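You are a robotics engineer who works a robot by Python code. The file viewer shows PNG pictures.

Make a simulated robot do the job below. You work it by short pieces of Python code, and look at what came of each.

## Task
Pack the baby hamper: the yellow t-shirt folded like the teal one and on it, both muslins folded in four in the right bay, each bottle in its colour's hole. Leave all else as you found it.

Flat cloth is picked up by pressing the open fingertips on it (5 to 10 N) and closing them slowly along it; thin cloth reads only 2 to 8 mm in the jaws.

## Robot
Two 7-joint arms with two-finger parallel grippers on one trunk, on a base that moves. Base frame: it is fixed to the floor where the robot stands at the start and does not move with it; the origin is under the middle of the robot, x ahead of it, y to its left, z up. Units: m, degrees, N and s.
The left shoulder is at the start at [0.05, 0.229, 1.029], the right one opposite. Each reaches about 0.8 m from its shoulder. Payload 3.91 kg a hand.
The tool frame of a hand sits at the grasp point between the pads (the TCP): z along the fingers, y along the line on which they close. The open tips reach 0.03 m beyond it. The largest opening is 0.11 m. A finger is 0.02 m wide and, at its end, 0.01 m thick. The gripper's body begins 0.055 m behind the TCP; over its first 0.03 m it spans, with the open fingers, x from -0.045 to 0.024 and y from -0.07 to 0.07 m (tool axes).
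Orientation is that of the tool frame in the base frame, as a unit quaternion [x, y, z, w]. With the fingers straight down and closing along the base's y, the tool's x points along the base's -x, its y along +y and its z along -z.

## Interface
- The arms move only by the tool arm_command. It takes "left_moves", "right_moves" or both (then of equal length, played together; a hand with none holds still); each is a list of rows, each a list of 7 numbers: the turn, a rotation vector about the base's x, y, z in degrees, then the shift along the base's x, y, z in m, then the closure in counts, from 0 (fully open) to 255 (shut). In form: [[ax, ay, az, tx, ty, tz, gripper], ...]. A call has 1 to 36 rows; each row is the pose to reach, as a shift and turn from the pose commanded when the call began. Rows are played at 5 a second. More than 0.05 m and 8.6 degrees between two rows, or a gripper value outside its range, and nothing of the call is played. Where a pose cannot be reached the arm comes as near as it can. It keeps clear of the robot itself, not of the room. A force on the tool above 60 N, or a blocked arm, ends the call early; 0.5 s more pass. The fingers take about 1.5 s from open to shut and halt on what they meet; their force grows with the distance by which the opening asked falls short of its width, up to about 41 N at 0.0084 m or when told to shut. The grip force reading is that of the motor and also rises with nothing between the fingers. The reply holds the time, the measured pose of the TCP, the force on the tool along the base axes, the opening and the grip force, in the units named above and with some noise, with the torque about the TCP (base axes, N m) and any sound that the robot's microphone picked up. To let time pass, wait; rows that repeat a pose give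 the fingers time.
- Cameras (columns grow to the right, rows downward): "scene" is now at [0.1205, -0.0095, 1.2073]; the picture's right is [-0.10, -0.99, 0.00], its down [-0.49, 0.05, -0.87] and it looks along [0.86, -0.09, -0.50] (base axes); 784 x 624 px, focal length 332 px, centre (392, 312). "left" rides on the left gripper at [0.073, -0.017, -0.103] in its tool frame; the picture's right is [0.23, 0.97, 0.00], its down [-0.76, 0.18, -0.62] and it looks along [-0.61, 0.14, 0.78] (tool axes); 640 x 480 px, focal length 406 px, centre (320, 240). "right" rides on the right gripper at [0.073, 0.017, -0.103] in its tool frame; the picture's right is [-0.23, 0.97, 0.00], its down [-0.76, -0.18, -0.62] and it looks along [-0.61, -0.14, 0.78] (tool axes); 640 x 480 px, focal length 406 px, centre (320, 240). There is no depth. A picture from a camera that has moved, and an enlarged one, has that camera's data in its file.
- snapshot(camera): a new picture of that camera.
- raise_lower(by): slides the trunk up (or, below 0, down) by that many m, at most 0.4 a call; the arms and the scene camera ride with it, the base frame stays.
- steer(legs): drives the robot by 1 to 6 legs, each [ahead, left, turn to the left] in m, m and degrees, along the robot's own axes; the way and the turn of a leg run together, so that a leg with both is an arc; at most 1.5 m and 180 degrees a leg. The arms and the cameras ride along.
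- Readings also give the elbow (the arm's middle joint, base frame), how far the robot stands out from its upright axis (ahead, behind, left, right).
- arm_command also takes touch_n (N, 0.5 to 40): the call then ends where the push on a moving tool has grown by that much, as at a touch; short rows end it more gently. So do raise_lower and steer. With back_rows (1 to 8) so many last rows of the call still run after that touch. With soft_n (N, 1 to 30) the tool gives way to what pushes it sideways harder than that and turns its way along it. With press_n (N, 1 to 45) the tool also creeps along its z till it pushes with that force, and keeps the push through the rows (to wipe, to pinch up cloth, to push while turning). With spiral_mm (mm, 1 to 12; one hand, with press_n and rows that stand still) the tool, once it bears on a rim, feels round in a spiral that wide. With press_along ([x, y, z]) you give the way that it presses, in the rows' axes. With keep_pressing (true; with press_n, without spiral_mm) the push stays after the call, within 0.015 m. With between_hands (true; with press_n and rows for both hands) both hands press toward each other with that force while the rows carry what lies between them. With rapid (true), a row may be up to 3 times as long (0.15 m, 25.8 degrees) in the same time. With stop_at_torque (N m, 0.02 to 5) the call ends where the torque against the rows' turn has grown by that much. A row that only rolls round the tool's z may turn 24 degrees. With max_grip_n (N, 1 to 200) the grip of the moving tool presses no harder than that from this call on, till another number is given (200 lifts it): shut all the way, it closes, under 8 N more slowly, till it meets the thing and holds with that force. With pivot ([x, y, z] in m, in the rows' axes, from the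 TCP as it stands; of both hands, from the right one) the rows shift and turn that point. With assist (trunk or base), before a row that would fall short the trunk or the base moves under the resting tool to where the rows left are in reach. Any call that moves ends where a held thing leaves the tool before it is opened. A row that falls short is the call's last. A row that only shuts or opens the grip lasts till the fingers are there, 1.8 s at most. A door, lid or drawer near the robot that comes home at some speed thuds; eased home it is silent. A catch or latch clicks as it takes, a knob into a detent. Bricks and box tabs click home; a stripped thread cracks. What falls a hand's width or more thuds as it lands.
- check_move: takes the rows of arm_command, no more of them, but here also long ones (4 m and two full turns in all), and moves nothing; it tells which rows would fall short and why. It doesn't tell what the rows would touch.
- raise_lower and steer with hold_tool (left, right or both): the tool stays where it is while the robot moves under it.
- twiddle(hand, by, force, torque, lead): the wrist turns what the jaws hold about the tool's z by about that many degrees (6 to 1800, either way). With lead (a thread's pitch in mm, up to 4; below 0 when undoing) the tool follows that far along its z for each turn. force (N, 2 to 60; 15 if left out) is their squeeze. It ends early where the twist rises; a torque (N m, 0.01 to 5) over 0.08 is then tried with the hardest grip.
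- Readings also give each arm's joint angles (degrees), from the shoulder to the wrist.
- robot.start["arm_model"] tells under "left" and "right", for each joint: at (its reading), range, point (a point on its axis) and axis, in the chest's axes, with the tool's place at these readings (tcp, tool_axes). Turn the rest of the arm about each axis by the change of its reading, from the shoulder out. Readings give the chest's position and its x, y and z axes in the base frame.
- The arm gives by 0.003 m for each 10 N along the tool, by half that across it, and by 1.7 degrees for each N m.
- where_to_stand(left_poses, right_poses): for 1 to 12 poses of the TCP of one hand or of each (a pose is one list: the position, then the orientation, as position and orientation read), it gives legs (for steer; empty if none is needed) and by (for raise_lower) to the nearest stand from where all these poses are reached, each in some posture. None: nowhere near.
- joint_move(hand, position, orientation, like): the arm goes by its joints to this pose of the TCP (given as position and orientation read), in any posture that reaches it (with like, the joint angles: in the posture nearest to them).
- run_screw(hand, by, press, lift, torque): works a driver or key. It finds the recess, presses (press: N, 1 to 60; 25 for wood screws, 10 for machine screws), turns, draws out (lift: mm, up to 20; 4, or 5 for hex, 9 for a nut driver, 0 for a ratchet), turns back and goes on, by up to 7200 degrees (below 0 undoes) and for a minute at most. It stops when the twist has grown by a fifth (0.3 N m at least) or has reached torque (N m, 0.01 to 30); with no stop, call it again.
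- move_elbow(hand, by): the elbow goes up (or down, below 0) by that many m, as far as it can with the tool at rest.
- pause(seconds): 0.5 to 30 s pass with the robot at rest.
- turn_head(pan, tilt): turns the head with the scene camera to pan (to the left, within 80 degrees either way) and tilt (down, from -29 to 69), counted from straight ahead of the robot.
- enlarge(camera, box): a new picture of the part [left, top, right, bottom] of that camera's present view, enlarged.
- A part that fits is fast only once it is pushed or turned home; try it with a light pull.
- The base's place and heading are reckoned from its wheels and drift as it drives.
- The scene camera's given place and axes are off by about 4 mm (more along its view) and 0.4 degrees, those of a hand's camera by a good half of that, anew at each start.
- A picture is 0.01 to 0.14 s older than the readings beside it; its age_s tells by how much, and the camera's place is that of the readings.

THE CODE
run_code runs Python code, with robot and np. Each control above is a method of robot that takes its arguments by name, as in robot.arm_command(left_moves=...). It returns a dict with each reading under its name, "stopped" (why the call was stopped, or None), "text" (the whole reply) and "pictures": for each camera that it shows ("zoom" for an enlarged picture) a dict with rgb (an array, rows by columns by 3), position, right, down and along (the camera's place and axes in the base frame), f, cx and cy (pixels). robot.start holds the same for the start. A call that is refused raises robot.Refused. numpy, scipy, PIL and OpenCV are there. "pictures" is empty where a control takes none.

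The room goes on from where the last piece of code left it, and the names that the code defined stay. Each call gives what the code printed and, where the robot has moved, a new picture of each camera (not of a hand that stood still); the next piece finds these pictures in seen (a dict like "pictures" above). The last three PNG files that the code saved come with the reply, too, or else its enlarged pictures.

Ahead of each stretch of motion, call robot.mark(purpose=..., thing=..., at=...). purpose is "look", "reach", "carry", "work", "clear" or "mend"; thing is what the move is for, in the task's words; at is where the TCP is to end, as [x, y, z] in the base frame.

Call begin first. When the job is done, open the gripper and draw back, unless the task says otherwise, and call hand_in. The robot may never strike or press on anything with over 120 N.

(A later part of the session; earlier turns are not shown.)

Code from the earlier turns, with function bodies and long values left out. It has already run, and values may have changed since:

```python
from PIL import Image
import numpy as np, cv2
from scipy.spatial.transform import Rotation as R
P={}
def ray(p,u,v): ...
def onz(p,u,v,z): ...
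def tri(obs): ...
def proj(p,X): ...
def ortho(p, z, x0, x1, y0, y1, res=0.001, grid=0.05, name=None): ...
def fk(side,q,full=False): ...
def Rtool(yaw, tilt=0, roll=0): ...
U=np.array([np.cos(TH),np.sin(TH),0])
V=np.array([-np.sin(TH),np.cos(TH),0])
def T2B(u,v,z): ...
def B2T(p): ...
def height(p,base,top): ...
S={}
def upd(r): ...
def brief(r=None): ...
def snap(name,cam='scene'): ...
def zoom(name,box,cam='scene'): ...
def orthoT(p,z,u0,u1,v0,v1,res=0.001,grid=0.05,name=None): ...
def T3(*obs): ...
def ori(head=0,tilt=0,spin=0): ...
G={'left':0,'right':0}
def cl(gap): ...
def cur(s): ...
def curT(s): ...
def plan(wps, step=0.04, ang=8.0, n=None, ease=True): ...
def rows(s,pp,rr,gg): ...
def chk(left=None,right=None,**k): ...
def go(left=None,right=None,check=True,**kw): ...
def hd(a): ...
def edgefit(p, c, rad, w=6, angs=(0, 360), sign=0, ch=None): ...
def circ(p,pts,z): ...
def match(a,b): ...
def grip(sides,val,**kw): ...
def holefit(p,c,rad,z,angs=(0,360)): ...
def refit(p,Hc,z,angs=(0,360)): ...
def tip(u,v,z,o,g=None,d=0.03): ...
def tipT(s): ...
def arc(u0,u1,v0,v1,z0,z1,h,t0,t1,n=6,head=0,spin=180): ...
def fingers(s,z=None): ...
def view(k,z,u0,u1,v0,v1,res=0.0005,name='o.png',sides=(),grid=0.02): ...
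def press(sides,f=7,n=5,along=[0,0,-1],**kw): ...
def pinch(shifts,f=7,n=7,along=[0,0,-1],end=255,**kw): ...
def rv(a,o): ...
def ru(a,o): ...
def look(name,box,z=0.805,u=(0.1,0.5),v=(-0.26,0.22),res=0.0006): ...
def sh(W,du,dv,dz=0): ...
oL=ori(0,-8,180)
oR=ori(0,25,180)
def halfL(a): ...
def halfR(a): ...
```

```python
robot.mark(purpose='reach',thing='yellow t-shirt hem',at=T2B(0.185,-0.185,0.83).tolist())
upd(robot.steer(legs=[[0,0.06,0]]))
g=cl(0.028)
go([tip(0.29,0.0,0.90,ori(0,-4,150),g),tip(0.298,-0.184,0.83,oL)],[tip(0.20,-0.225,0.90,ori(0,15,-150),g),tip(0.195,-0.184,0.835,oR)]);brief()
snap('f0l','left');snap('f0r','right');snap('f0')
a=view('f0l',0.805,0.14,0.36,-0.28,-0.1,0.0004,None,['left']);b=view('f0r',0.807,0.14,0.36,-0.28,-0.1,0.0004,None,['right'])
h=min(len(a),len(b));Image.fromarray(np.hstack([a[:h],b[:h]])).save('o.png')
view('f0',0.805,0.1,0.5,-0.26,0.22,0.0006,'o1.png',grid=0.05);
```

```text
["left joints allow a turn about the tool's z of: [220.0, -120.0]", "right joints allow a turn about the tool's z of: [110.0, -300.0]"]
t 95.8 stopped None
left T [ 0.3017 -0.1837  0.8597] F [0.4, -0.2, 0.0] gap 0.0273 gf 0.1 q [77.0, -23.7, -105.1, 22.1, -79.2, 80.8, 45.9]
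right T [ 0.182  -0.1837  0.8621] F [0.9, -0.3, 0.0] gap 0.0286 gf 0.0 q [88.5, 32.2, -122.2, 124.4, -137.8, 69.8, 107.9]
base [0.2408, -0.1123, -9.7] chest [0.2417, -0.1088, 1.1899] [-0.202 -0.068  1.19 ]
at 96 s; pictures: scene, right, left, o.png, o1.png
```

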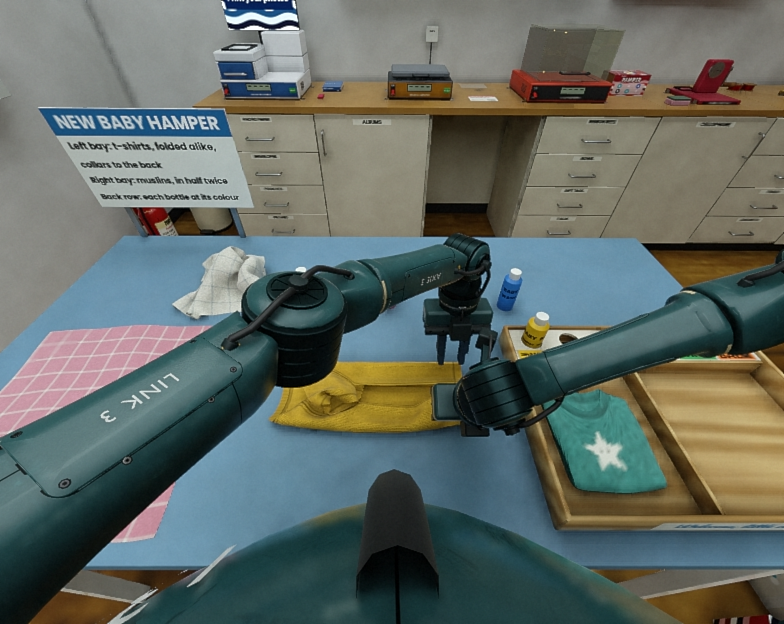

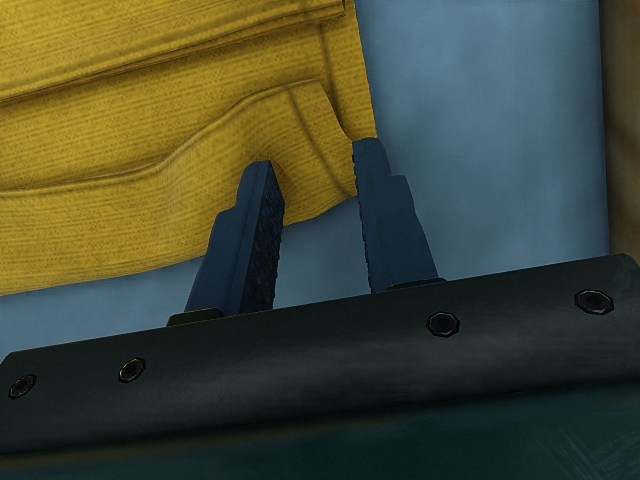

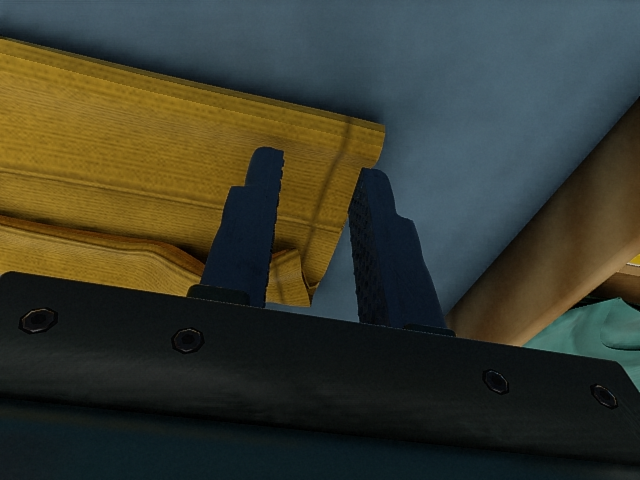

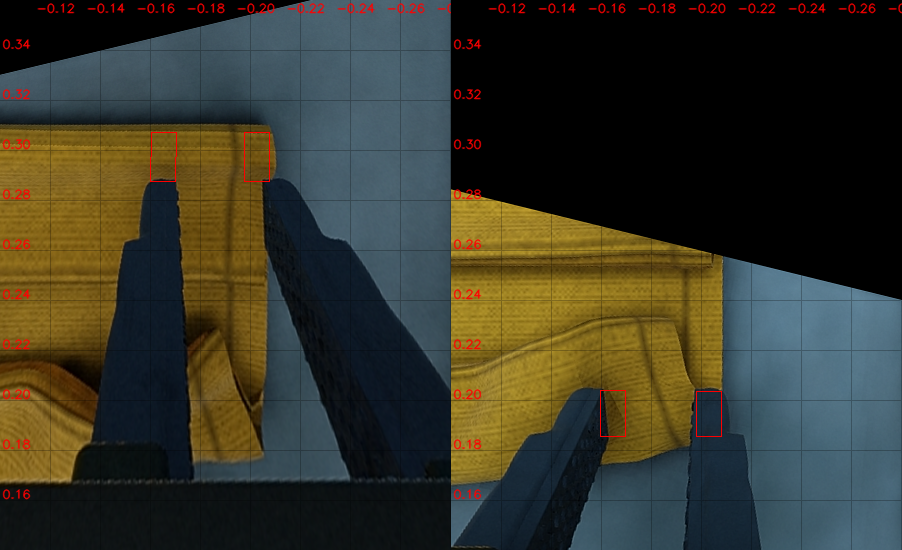

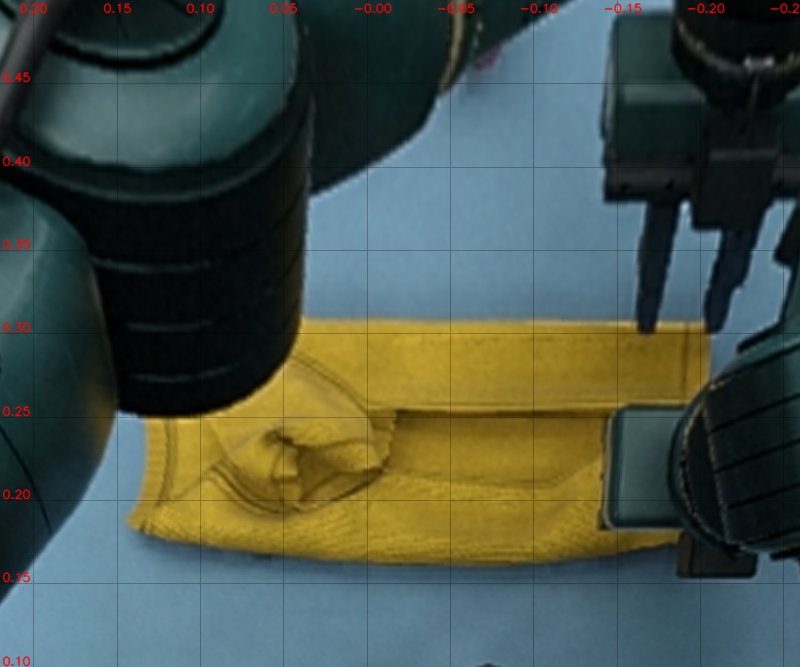

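```python
oL=ori(0,-2,180);oR=ori(0,28,180)
go([tip(0.295,-0.186,0.809,oL)],[tip(0.199,-0.185,0.817,oR)],step=0.015)
press(['left','right'],7,4,keep_pressing=True);print(tipT('left'),tipT('right'),S['left_contact_force'],S['right_contact_force'])
def pinch(shifts,f=7,n=6,along=[0,0,-1],**kw):
    mv={}
    for s,sh_ in shifts.items():
        d=sh_[0]*U+sh_[1]*V;g1=cl(0.008)
        mv[s+'_moves']=[[0,0,0,*[float(x) for x in d*min(1,k/n)],float(G[s]+(g1-G[s])*k/(n-1)) if k<n else 255.0] for k in range(1,n+3)]
    r=upd(robot.arm_command(**mv,press_n=f,press_along=along,**kw))
    for s in shifts:G[s]=255
    print([l for l in r['text'].split('\n') if not l.startswith(('time','left_','right_','trunk','robot x','stands','chest','head','left joints','right joints'))])
    return r
robot.mark(purpose='work',thing='yellow t-shirt hem',at=T2B(0.185,0.10,0.86).tolist())
pinch({'left':(0,0.011),'right':(0,0.011)},n=5);brief();print(tipT('left'),tipT('right'))
```

```text
["left joints allow a turn about the tool's z of: [220.0, -110.0]", "right joints allow a turn about the tool's z of: [100.0, -300.0]"]
[]
[ 0.2948 -0.1864  0.8029] [ 0.1996 -0.1845  0.8099] [1.2, -0.5, 2.9] [-0.2, -0.8, 6.8]
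[]
t 99.7 stopped None
left T [ 0.2961 -0.1762  0.8317] F [-0.1, -1.9, 6.3] gap 0.0031 gf 25.8 q [77.2, -16.3, -109.1, 39.3, -84.4, 71.3, 56.8]
right T [ 0.1852 -0.1746  0.8365] F [0.7, -2.4, 6.8] gap 0.0031 gf 30.5 q [83.2, 29.8, -122.9, 121.3, -146.2, 70.6, 111.1]
base [0.2408, -0.1123, -9.7] chest [0.2409, -0.1086, 1.1898] [-0.203 -0.068  1.19 ]
[ 0.2952 -0.1763  0.8017] [ 0.1995 -0.1744  0.8101]
at 100 s; pictures: scene, right, left
```

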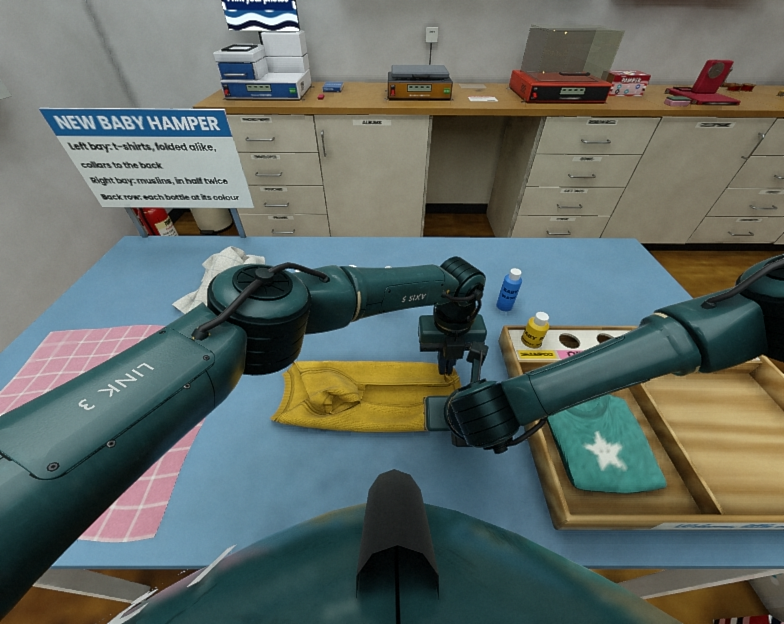

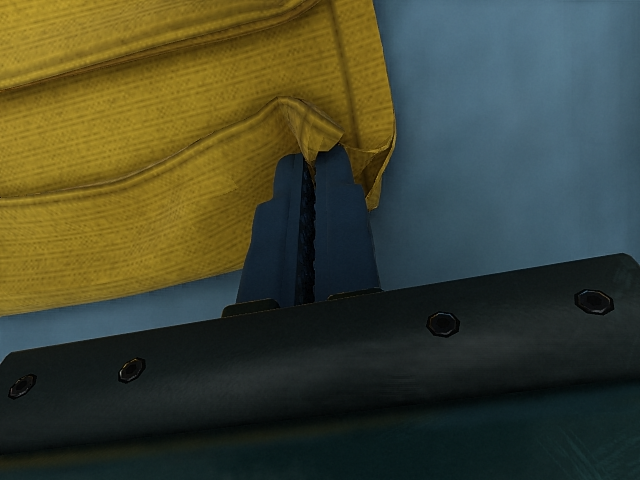

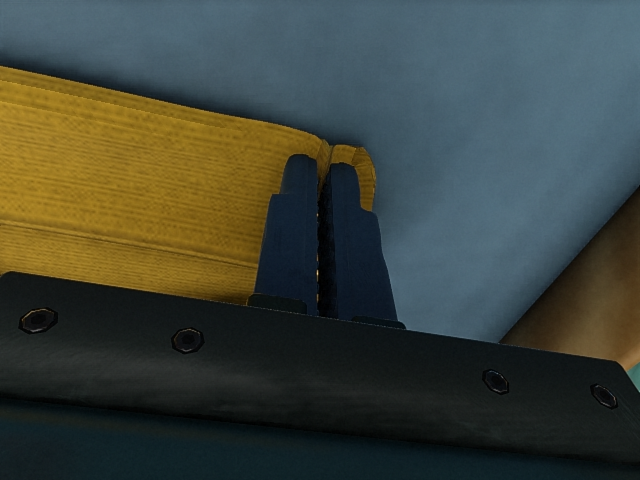

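```python
go([tip(0.299,-0.158,0.85,oL),tip(0.303,-0.10,0.90,oL),tip(0.304,-0.02,0.92,oL)],[tip(0.194,-0.158,0.853,oR),tip(0.188,-0.10,0.903,oR),tip(0.186,-0.02,0.923,oR)],step=0.03);brief()
look('f1z',[240,280,500,470])
```

```text
["left joints allow a turn about the tool's z of: [230.0, -110.0]", "right joints allow a turn about the tool's z of: [90.0, -300.0]"]
t 102.0 stopped None
left T [ 0.305  -0.0181  0.9466] F [0.1, -0.5, 0.2] gap 0.0031 gf 25.0 q [93.2, 16.3, -105.4, 77.7, -81.6, 77.9, 60.3]
right T [ 0.172  -0.0192  0.9464] F [1.1, -0.7, 0.0] gap 0.0031 gf 31.0 q [90.8, 3.7, -105.2, 112.1, -121.1, 85.6, 112.6]
base [0.2408, -0.1123, -9.7] chest [0.2417, -0.1088, 1.1921] [-0.202 -0.068  1.192]
at 102 s; pictures: scene, right, left, z.png, o1.png
```

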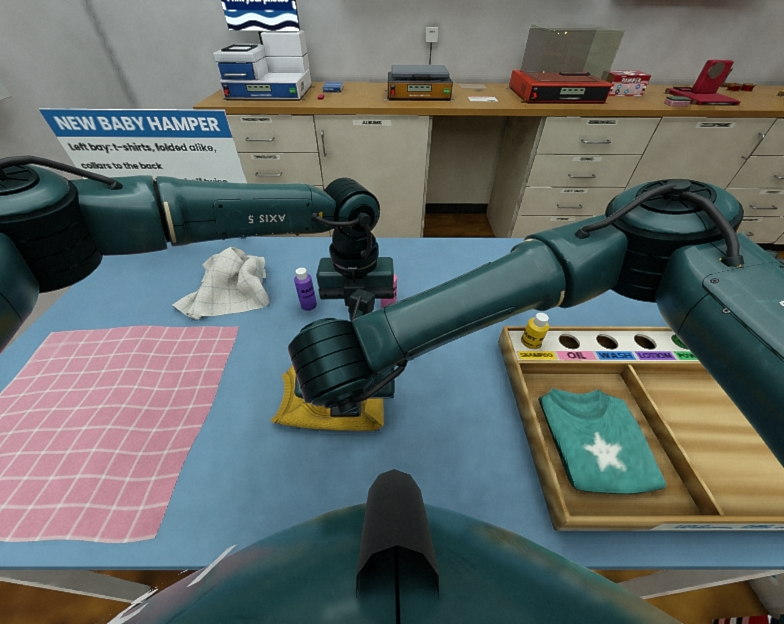

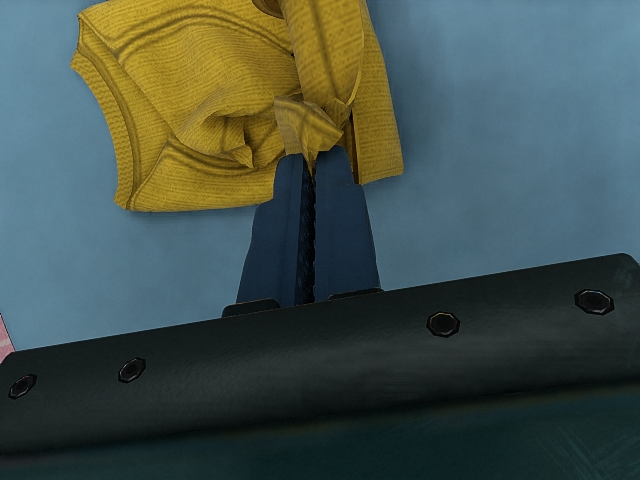

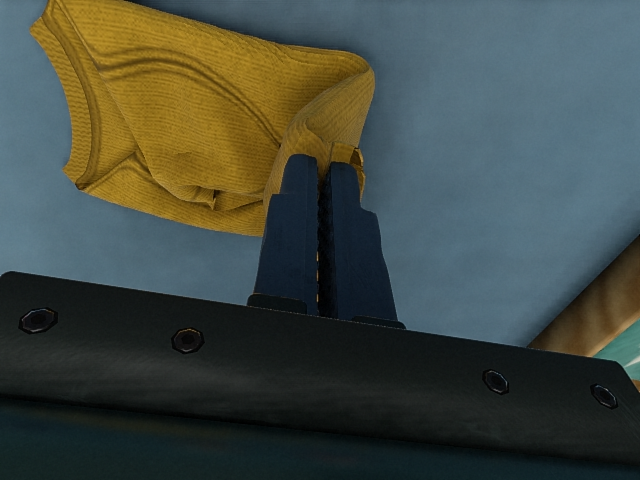

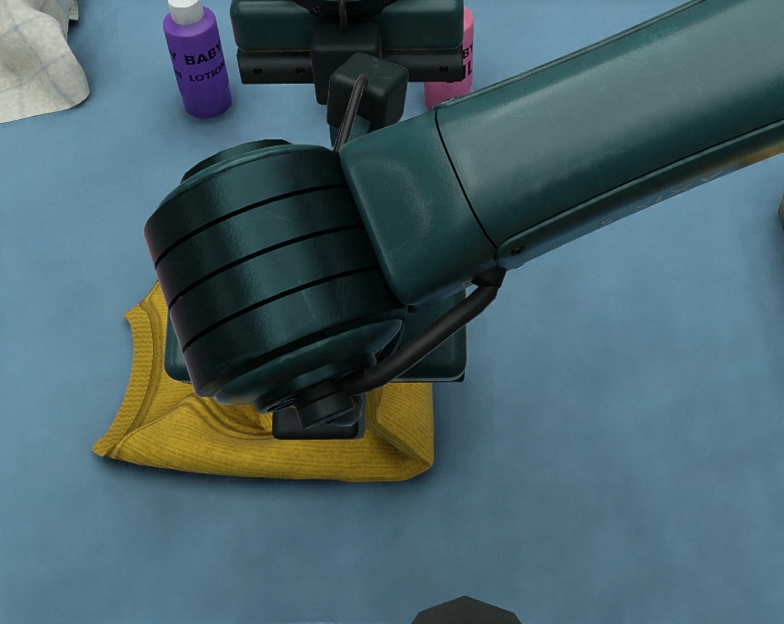

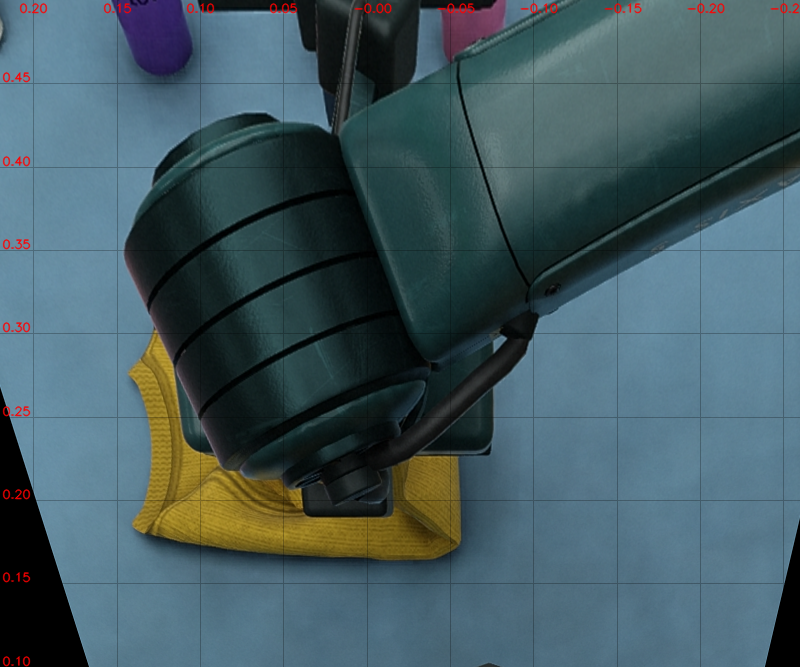

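```python
go([tip(0.304,0.045,0.89,ru(-5,oL)),tip(0.302,0.085,0.836,ru(-10,oL))],[tip(0.187,0.045,0.893,ru(-5,oR)),tip(0.189,0.085,0.839,ru(-10,oR))],step=0.03);brief()
snap('f2l','left');snap('f2r','right');snap('f2')
a=view('f2l',0.81,0.12,0.36,-0.08,0.18,0.0005,None,['left']);b=view('f2r',0.812,0.12,0.36,-0.08,0.18,0.0005,None,['right'])
h=min(len(a),len(b));Image.fromarray(np.hstack([a[:h],b[:h]])).save('o.png')
```

```text
["left joints allow a turn about the tool's z of: [210.0, -140.0]", "right joints allow a turn about the tool's z of: [90.0, -270.0]"]
t 103.9 stopped None
left T [0.3032 0.0902 0.8658] F [0.2, -0.4, 0.3] gap 0.0031 gf 25.5 q [83.7, 35.7, -105.8, 83.6, -84.5, 64.2, 46.0]
right T [0.175  0.0892 0.8653] F [0.7, -0.6, -0.1] gap 0.0031 gf 30.8 q [78.0, -22.2, -110.4, 75.8, -122.9, 87.8, 103.0]
base [0.2408, -0.1123, -9.7] chest [0.2415, -0.1088, 1.19] [-0.202 -0.068  1.19 ]
at 106 s; pictures: scene, right, left, o.png
```

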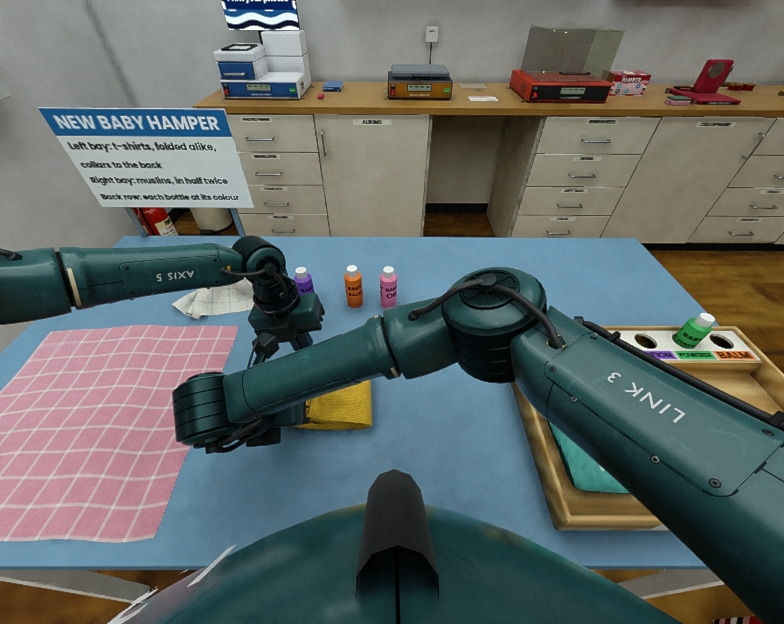

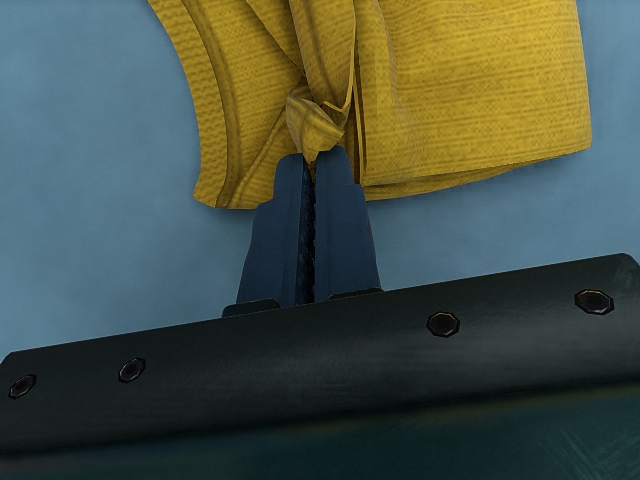

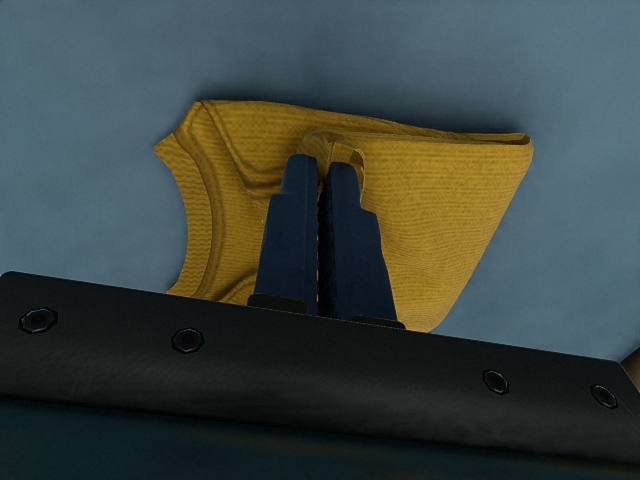

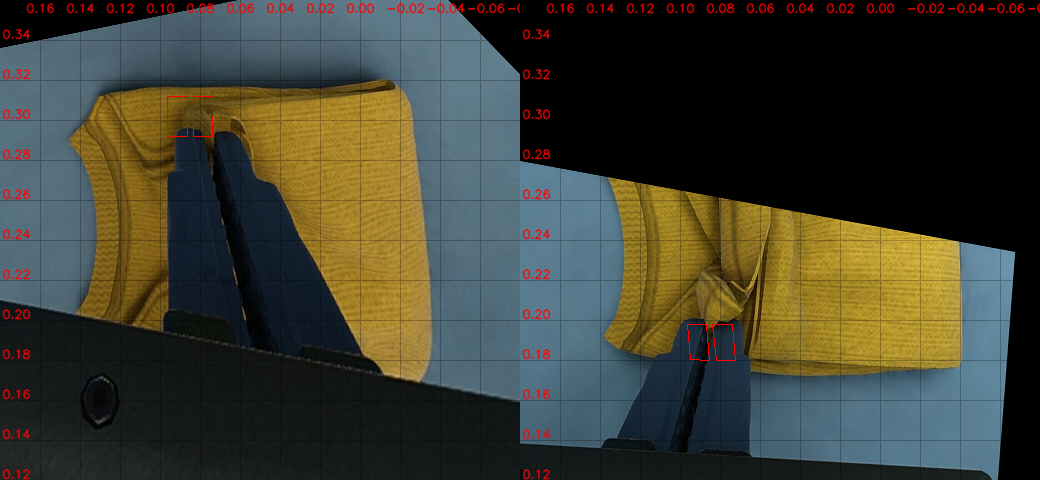

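```python
go([tip(0.303,0.088,0.828,ru(-10,oL))],[tip(0.189,0.104,0.831,ru(0,oR))],step=0.012)
robot.mark(purpose='clear',thing='yellow t-shirt',at=T2B(0.17,-0.10,0.92).tolist())
g=cl(0.012)
go([tip(0.303,0.091,0.824,ru(-8,oL),g),tip(0.303,0.125,0.820,ru(0,oL),g),tip(0.306,0.145,0.83,ru(4,oL),cl(0.02)),tip(0.31,0.13,0.88,ru(4,oL),cl(0.03)),tip(0.32,0.06,0.90,ru(10,oL),cl(0.04))],
   [tip(0.189,0.107,0.826,ru(2,oR),g),tip(0.189,0.135,0.822,ru(10,oR),g),tip(0.187,0.15,0.832,ru(15,oR),cl(0.02)),tip(0.18,0.12,0.88,ru(15,oR),cl(0.03)),tip(0.17,-0.11,0.90,ru(15,oR),cl(0.04))],step=0.035);brief()
look('f3z',[240,300,440,460],z=0.81,u=(0.1,0.4),v=(-0.1,0.22),res=0.0005)
```

```text
["left joints allow a turn about the tool's z of: [210.0, -130.0]", "right joints allow a turn about the tool's z of: [80.0, -280.0]"]
["left joints allow a turn about the tool's z of: [220.0, -110.0]", "right joints allow a turn about the tool's z of: [110.0, -330.0]"]
t 113.9 stopped None
left T [0.3211 0.0541 0.9291] F [0.5, -0.2, 0.2] gap 0.0387 gf 0.0 q [93.5, 20.2, -109.3, 76.8, -86.3, 82.3, 56.3]
right T [ 0.1559 -0.1176  0.9257] F [0.9, -0.9, 0.3] gap 0.04 gf 0.0 q [86.4, 32.1, -110.4, 133.4, -140.4, 71.4, 116.9]
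base [0.2408, -0.1123, -9.7] chest [0.2416, -0.1088, 1.1895] [-0.202 -0.068  1.19 ]
at 114 s; pictures: scene, right, left, z.png, o1.png
```

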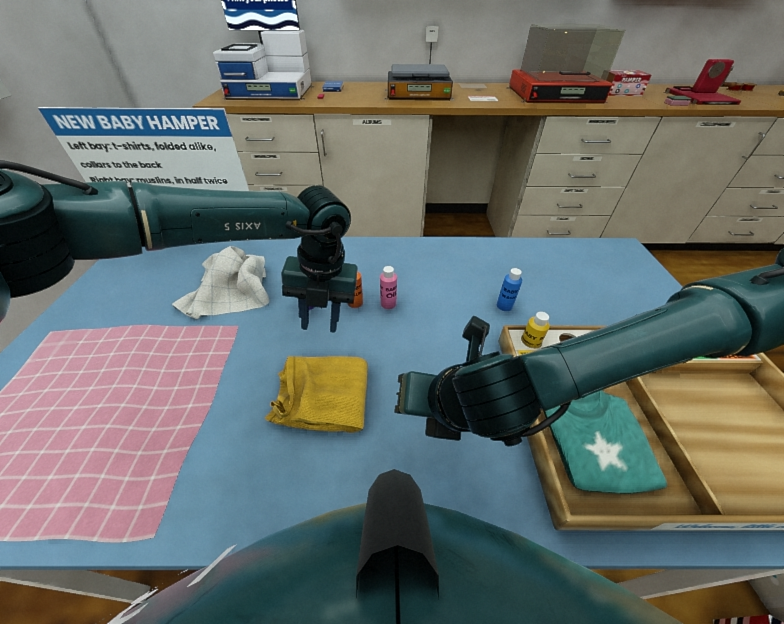

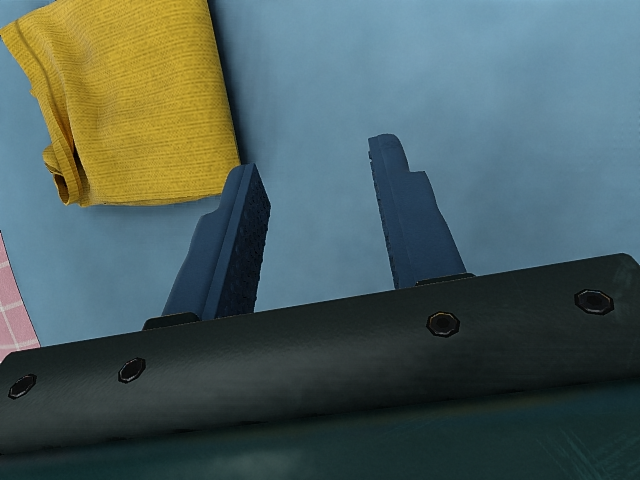

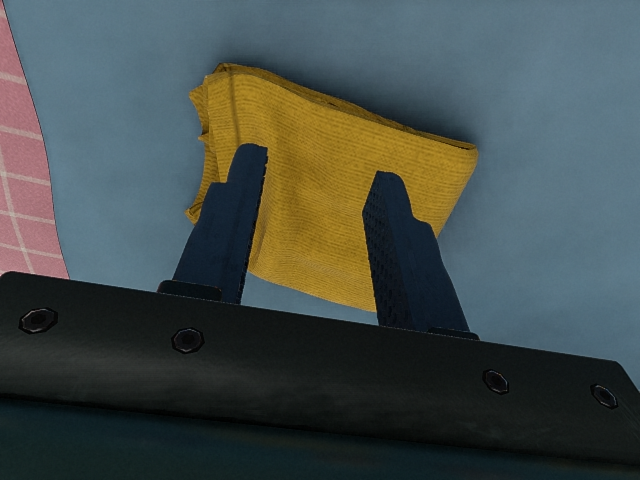

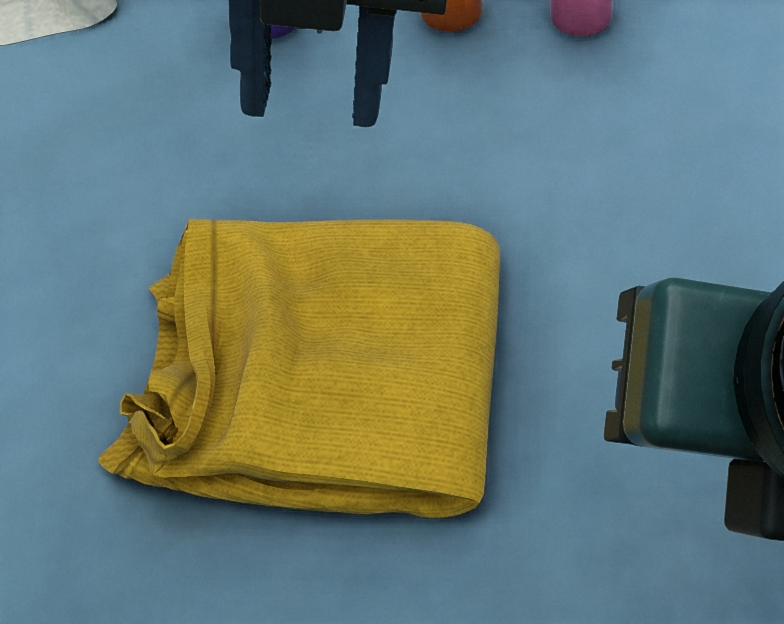

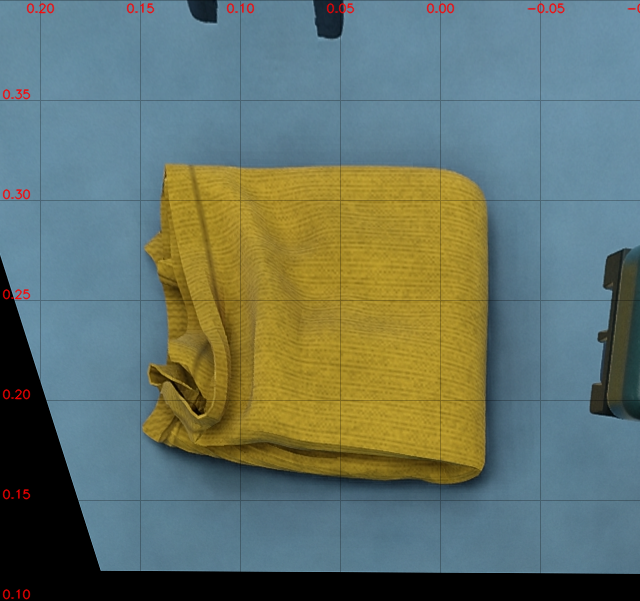

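```python
oL=ru(10,ori(0,-3,180));oR=ru(10,ori(0,22,180))
print(oL.apply([0,0,1])@V)
robot.mark(purpose='reach',thing='yellow t-shirt fold',at=T2B(0.175,-0.017,0.835).tolist())
g=cl(0.034)
go([tip(0.295,-0.012,0.838,oL,g)],[tip(0.187,-0.012,0.842,oR,g)],step=0.03);brief()
snap('g0l','left');snap('g0r','right');snap('g0')
a=view('g0l',0.81,0.12,0.36,-0.08,0.10,0.0004,None,['left']);b=view('g0r',0.814,0.12,0.36,-0.08,0.10,0.0004,None,['right'])
h=min(len(a),len(b));Image.fromarray(np.hstack([a[:h],b[:h]])).save('o.png')
```

```text
0.17341019887450626
["left joints allow a turn about the tool's z of: [230.0, -110.0]", "right joints allow a turn about the tool's z of: [100.0, -190.0]"]
t 115.6 stopped None
left T [ 0.2968 -0.0167  0.8676] F [0.3, -0.1, 0.4] gap 0.0356 gf 0.2 q [86.3, 8.8, -110.8, 70.5, -88.5, 79.2, 62.8]
right T [ 0.1761 -0.0155  0.869 ] F [0.8, -0.7, 0.2] gap 0.0341 gf 0.1 q [80.1, 8.9, -108.9, 108.2, -131.2, 71.7, 112.3]
base [0.2408, -0.1123, -9.7] chest [0.2416, -0.1087, 1.1898] [-0.202 -0.068  1.19 ]
at 116 s; pictures: scene, right, left, o.png
```

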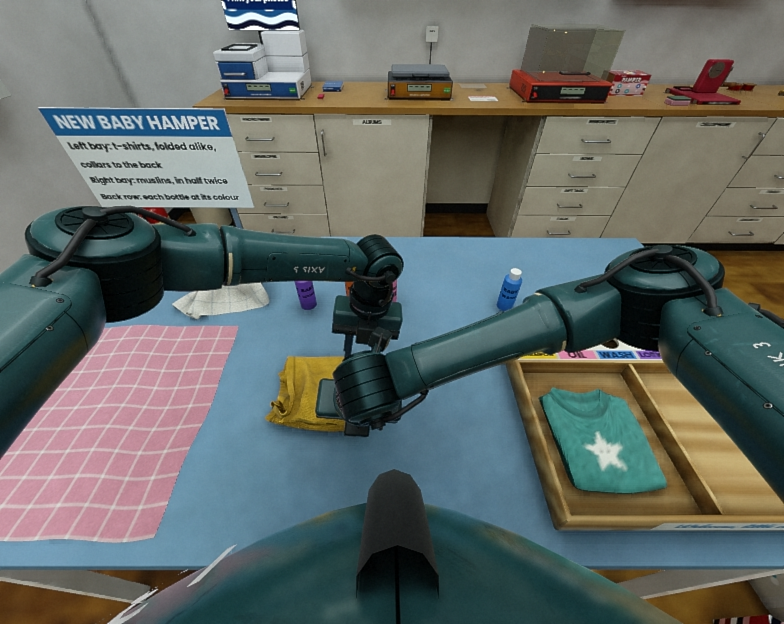

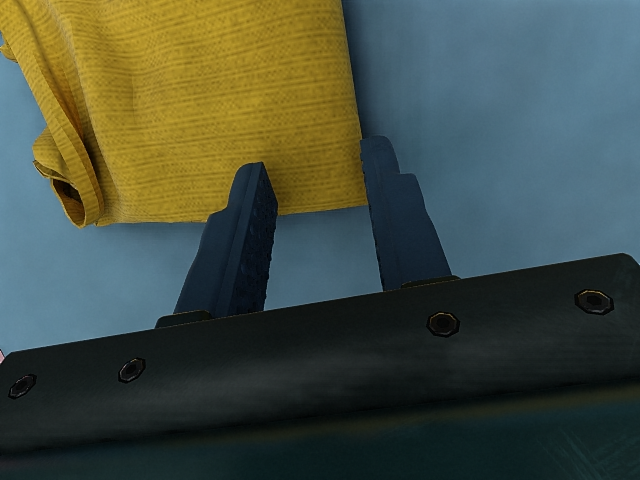

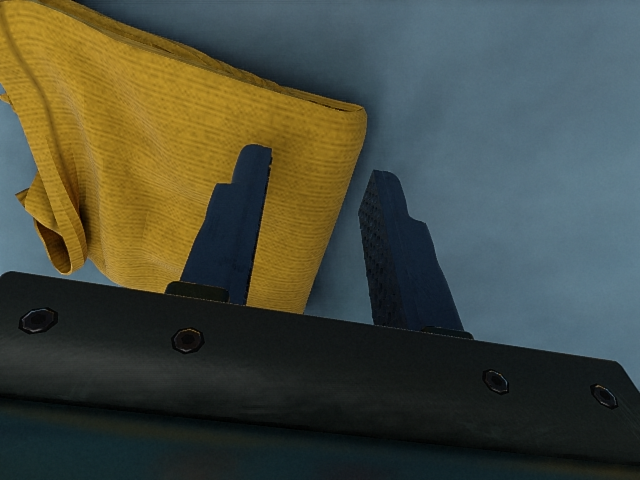

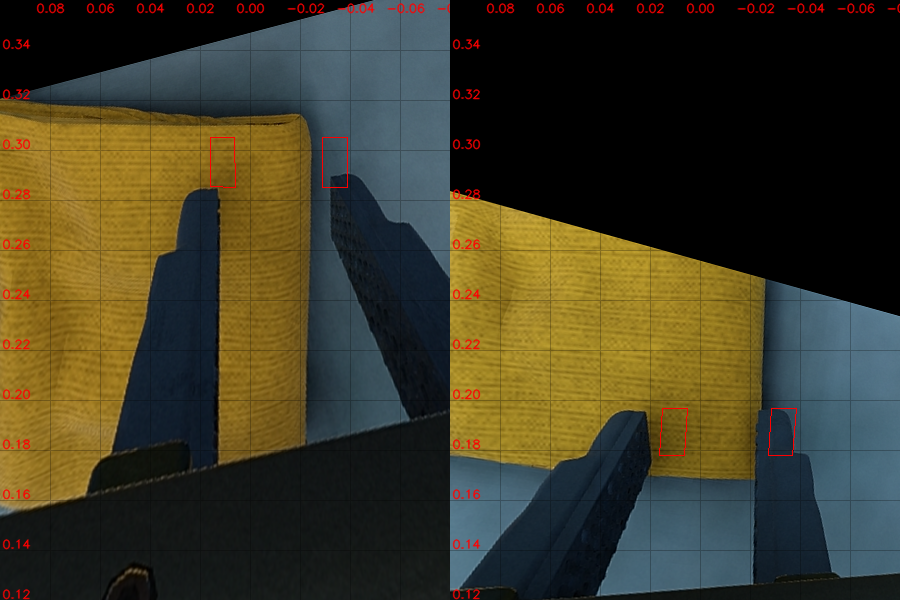

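```python
go([tip(0.298,-0.015,0.811,oL)],[tip(0.190,-0.015,0.818,oR)],step=0.015)
press(['left','right'],7,6,keep_pressing=True);print(tipT('left'),tipT('right'),S['left_contact_force'],S['right_contact_force'])
snap('g1l','left');snap('g1r','right')
pinch({'left':(0,0.011),'right':(0,0.011)},n=6);brief();print(tipT('left'),tipT('right'))
Image.fromarray(np.hstack([P['g1l']['rgb'],P['g1r']['rgb']])).save('o.png')
```

```text
["left joints allow a turn about the tool's z of: [230.0, -110.0]", "right joints allow a turn about the tool's z of: [100.0, -320.0]"]
[]
[ 0.2978 -0.0154  0.8023] [ 0.1897 -0.0151  0.8098] [-0.3, 0.3, 4.0] [0.5, -1.4, 7.6]
[]
t 120.9 stopped None
left T [ 0.2989 -0.012   0.8327] F [-0.6, -1.9, 6.4] gap 0.0086 gf 6.2 q [82.4, 8.2, -112.1, 67.0, -90.4, 75.8, 61.3]
right T [ 0.1784 -0.01    0.839 ] F [0.4, -1.9, 6.9] gap 0.006 gf 25.1 q [76.1, 7.8, -110.5, 104.1, -135.2, 69.0, 111.9]
base [0.2408, -0.1123, -9.7] chest [0.2406, -0.1089, 1.1897] [-0.203 -0.069  1.19 ]
[ 0.2974 -0.0069  0.8032] [ 0.1897 -0.005   0.8117]
at 121 s; pictures: scene, right, left, o.png
```

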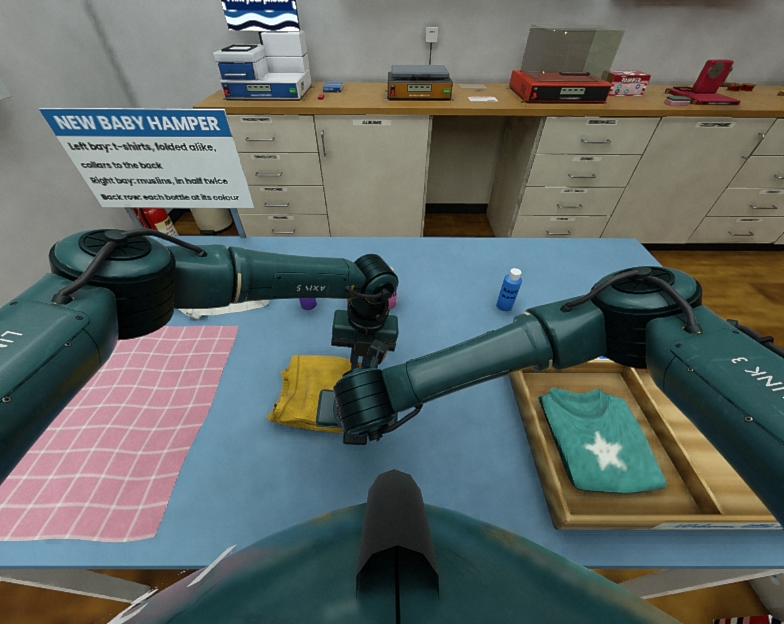

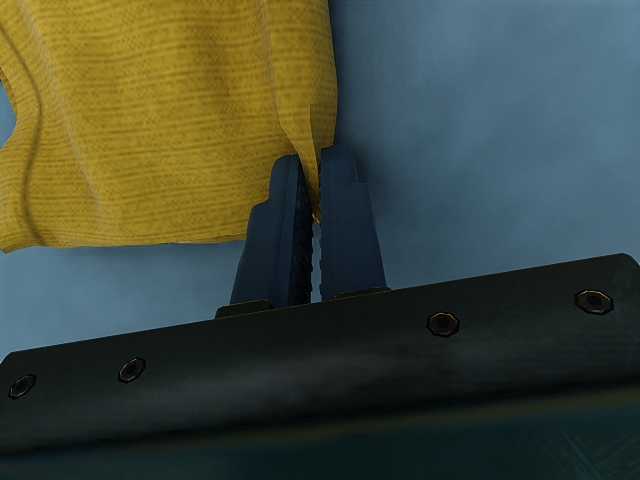

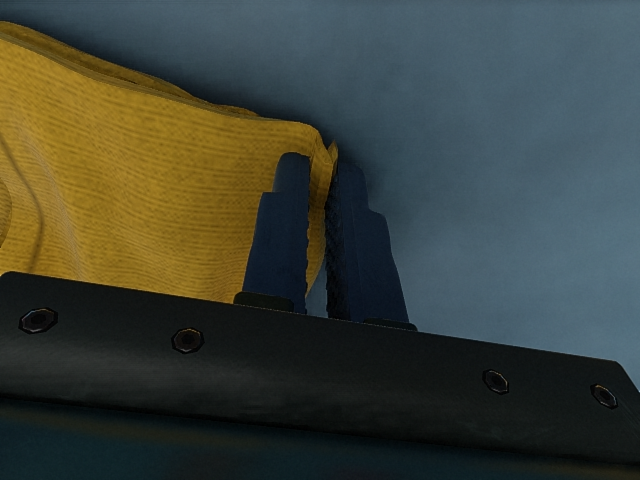

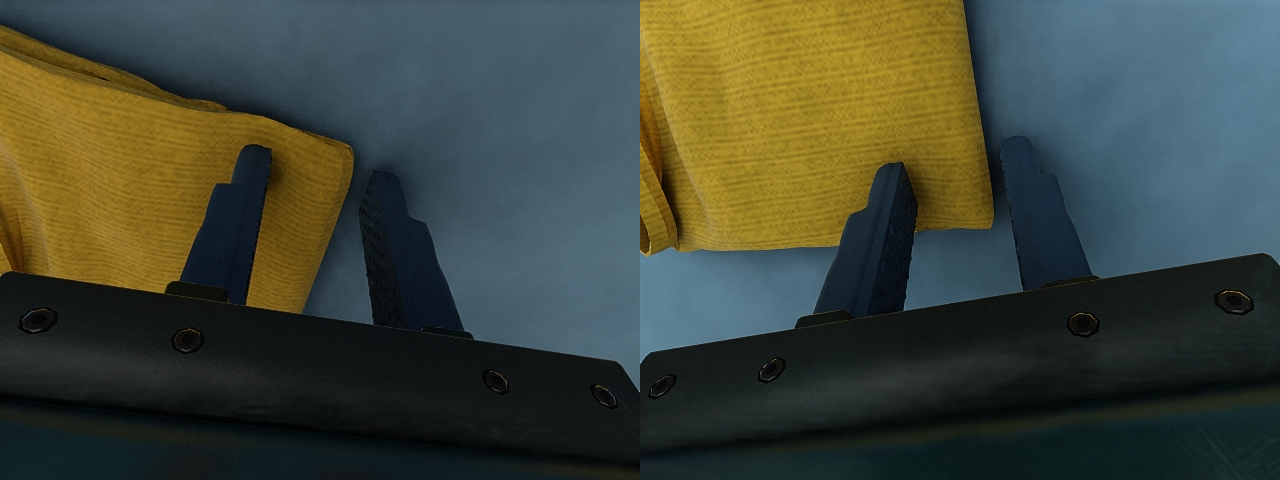

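```python
def rz(a,o): return R.from_euler('z',a,degrees=True)*o
def pair(M,yaw,half,tl,tr,lean=0,zr=0.006):
    # left hand at +u side for yaw 0; lean: turn about the line between the hands
    d=hd(yaw);M=np.array(M,float)
    a=M+half*d;b=M-half*d
    return tip(a[0],a[1],a[2],rz(yaw,ru(lean,ori(0,tl,180)))),tip(b[0],b[1],b[2]+zr,rz(yaw,ru(lean,ori(0,tr,180))))
hf=0.054
seq=[pair((0.2435,0.012,0.86),0,hf,-3,22,6),pair((0.2435,0.05,0.94),0,hf,-3,22,2),pair((0.2435,0.045,1.0),12,hf,-5,21,0),pair((0.235,-0.02,1.03),50,hf,-8,19,0),pair((0.225,-0.07,1.035),90,hf,-10,18,0)]
robot.mark(purpose='carry',thing='yellow t-shirt',at=T2B(0.075,-0.46,0.86).tolist())
go([s[0] for s in seq],[s[1] for s in seq],step=0.03,ang=6);brief()
zoom('g2z',[260,250,520,480]);
```

```text
["left joints allow a turn about the tool's z of: [330.0, -10.0]", "right joints allow a turn about the tool's z of: [190.0, -150.0]"]
t 127.3 stopped None
left T [ 0.2253 -0.0076  1.0606] F [0.5, -1.6, 0.6] gap 0.0047 gf 34.9 q [110.4, 31.0, -104.0, 105.1, -70.8, 73.0, 160.6]
right T [ 0.2252 -0.1319  1.0665] F [0.4, 1.2, 0.5] gap 0.0052 gf 41.2 q [90.9, 35.4, -80.5, 106.2, -80.6, 82.7, -19.1]
base [0.2408, -0.1123, -9.7] chest [0.2418, -0.1085, 1.1895] [-0.202 -0.068  1.19 ]
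at 128 s; pictures: scene, right, left, 257_zoom.png
```

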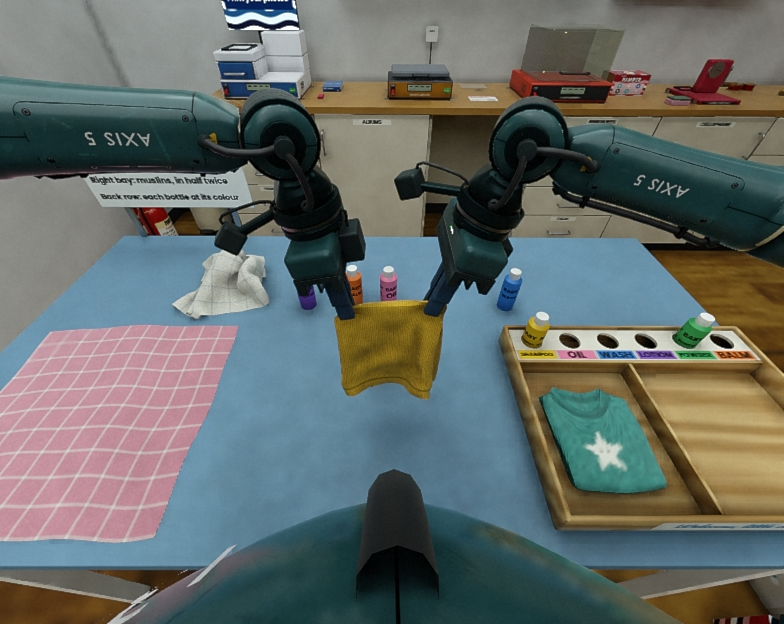

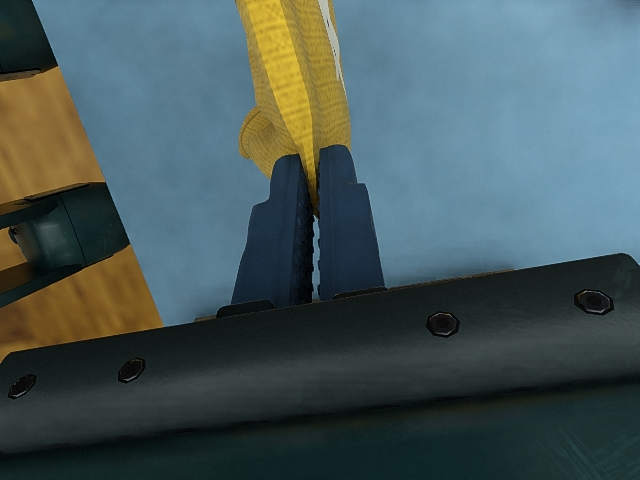

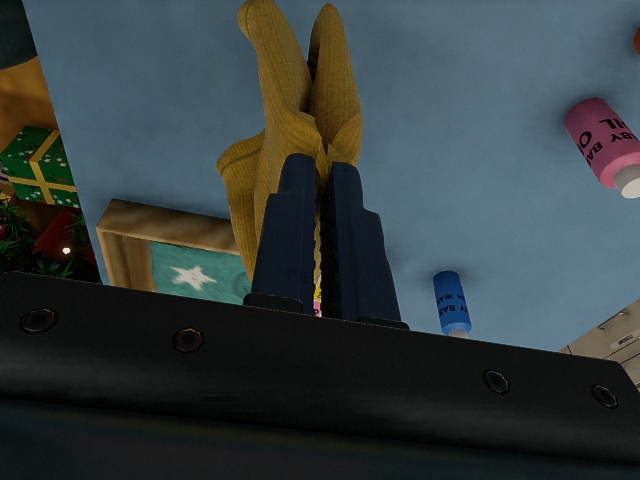

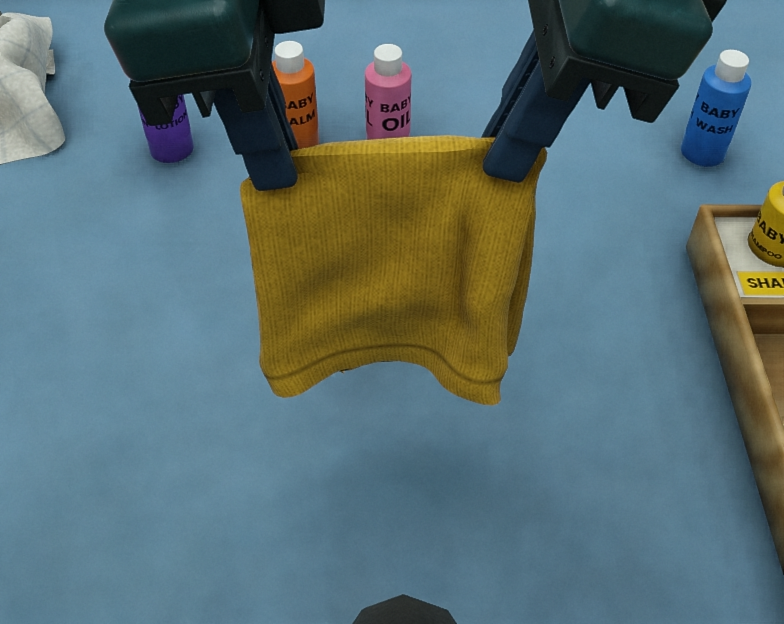

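```python
upd(robot.steer(legs=[[-0.06,-0.34,0]]));brief()
snap('h0');snap('h0l','left');snap('h0r','right')
view('h0',0.82,-0.05,0.45,-0.85,-0.25,0.0008,'o1.png',grid=0.05);
```

```text
t 131.7 stopped None
left T [ 0.1633 -0.3419  1.0606] F [0.6, -1.7, 0.4] gap 0.0047 gf 35.5 q [110.3, 31.0, -104.0, 105.1, -70.8, 73.0, 160.6]
right T [ 0.1645 -0.4662  1.0662] F [0.2, 0.8, 0.3] gap 0.0052 gf 41.4 q [90.9, 35.4, -80.5, 106.3, -80.7, 82.7, -19.0]
base [0.1274, -0.4318, -9.2] chest [0.1262, -0.4327, 1.1895] [-0.264 -0.407  1.19 ]
at 132 s; pictures: scene, right, left, o1.png
```

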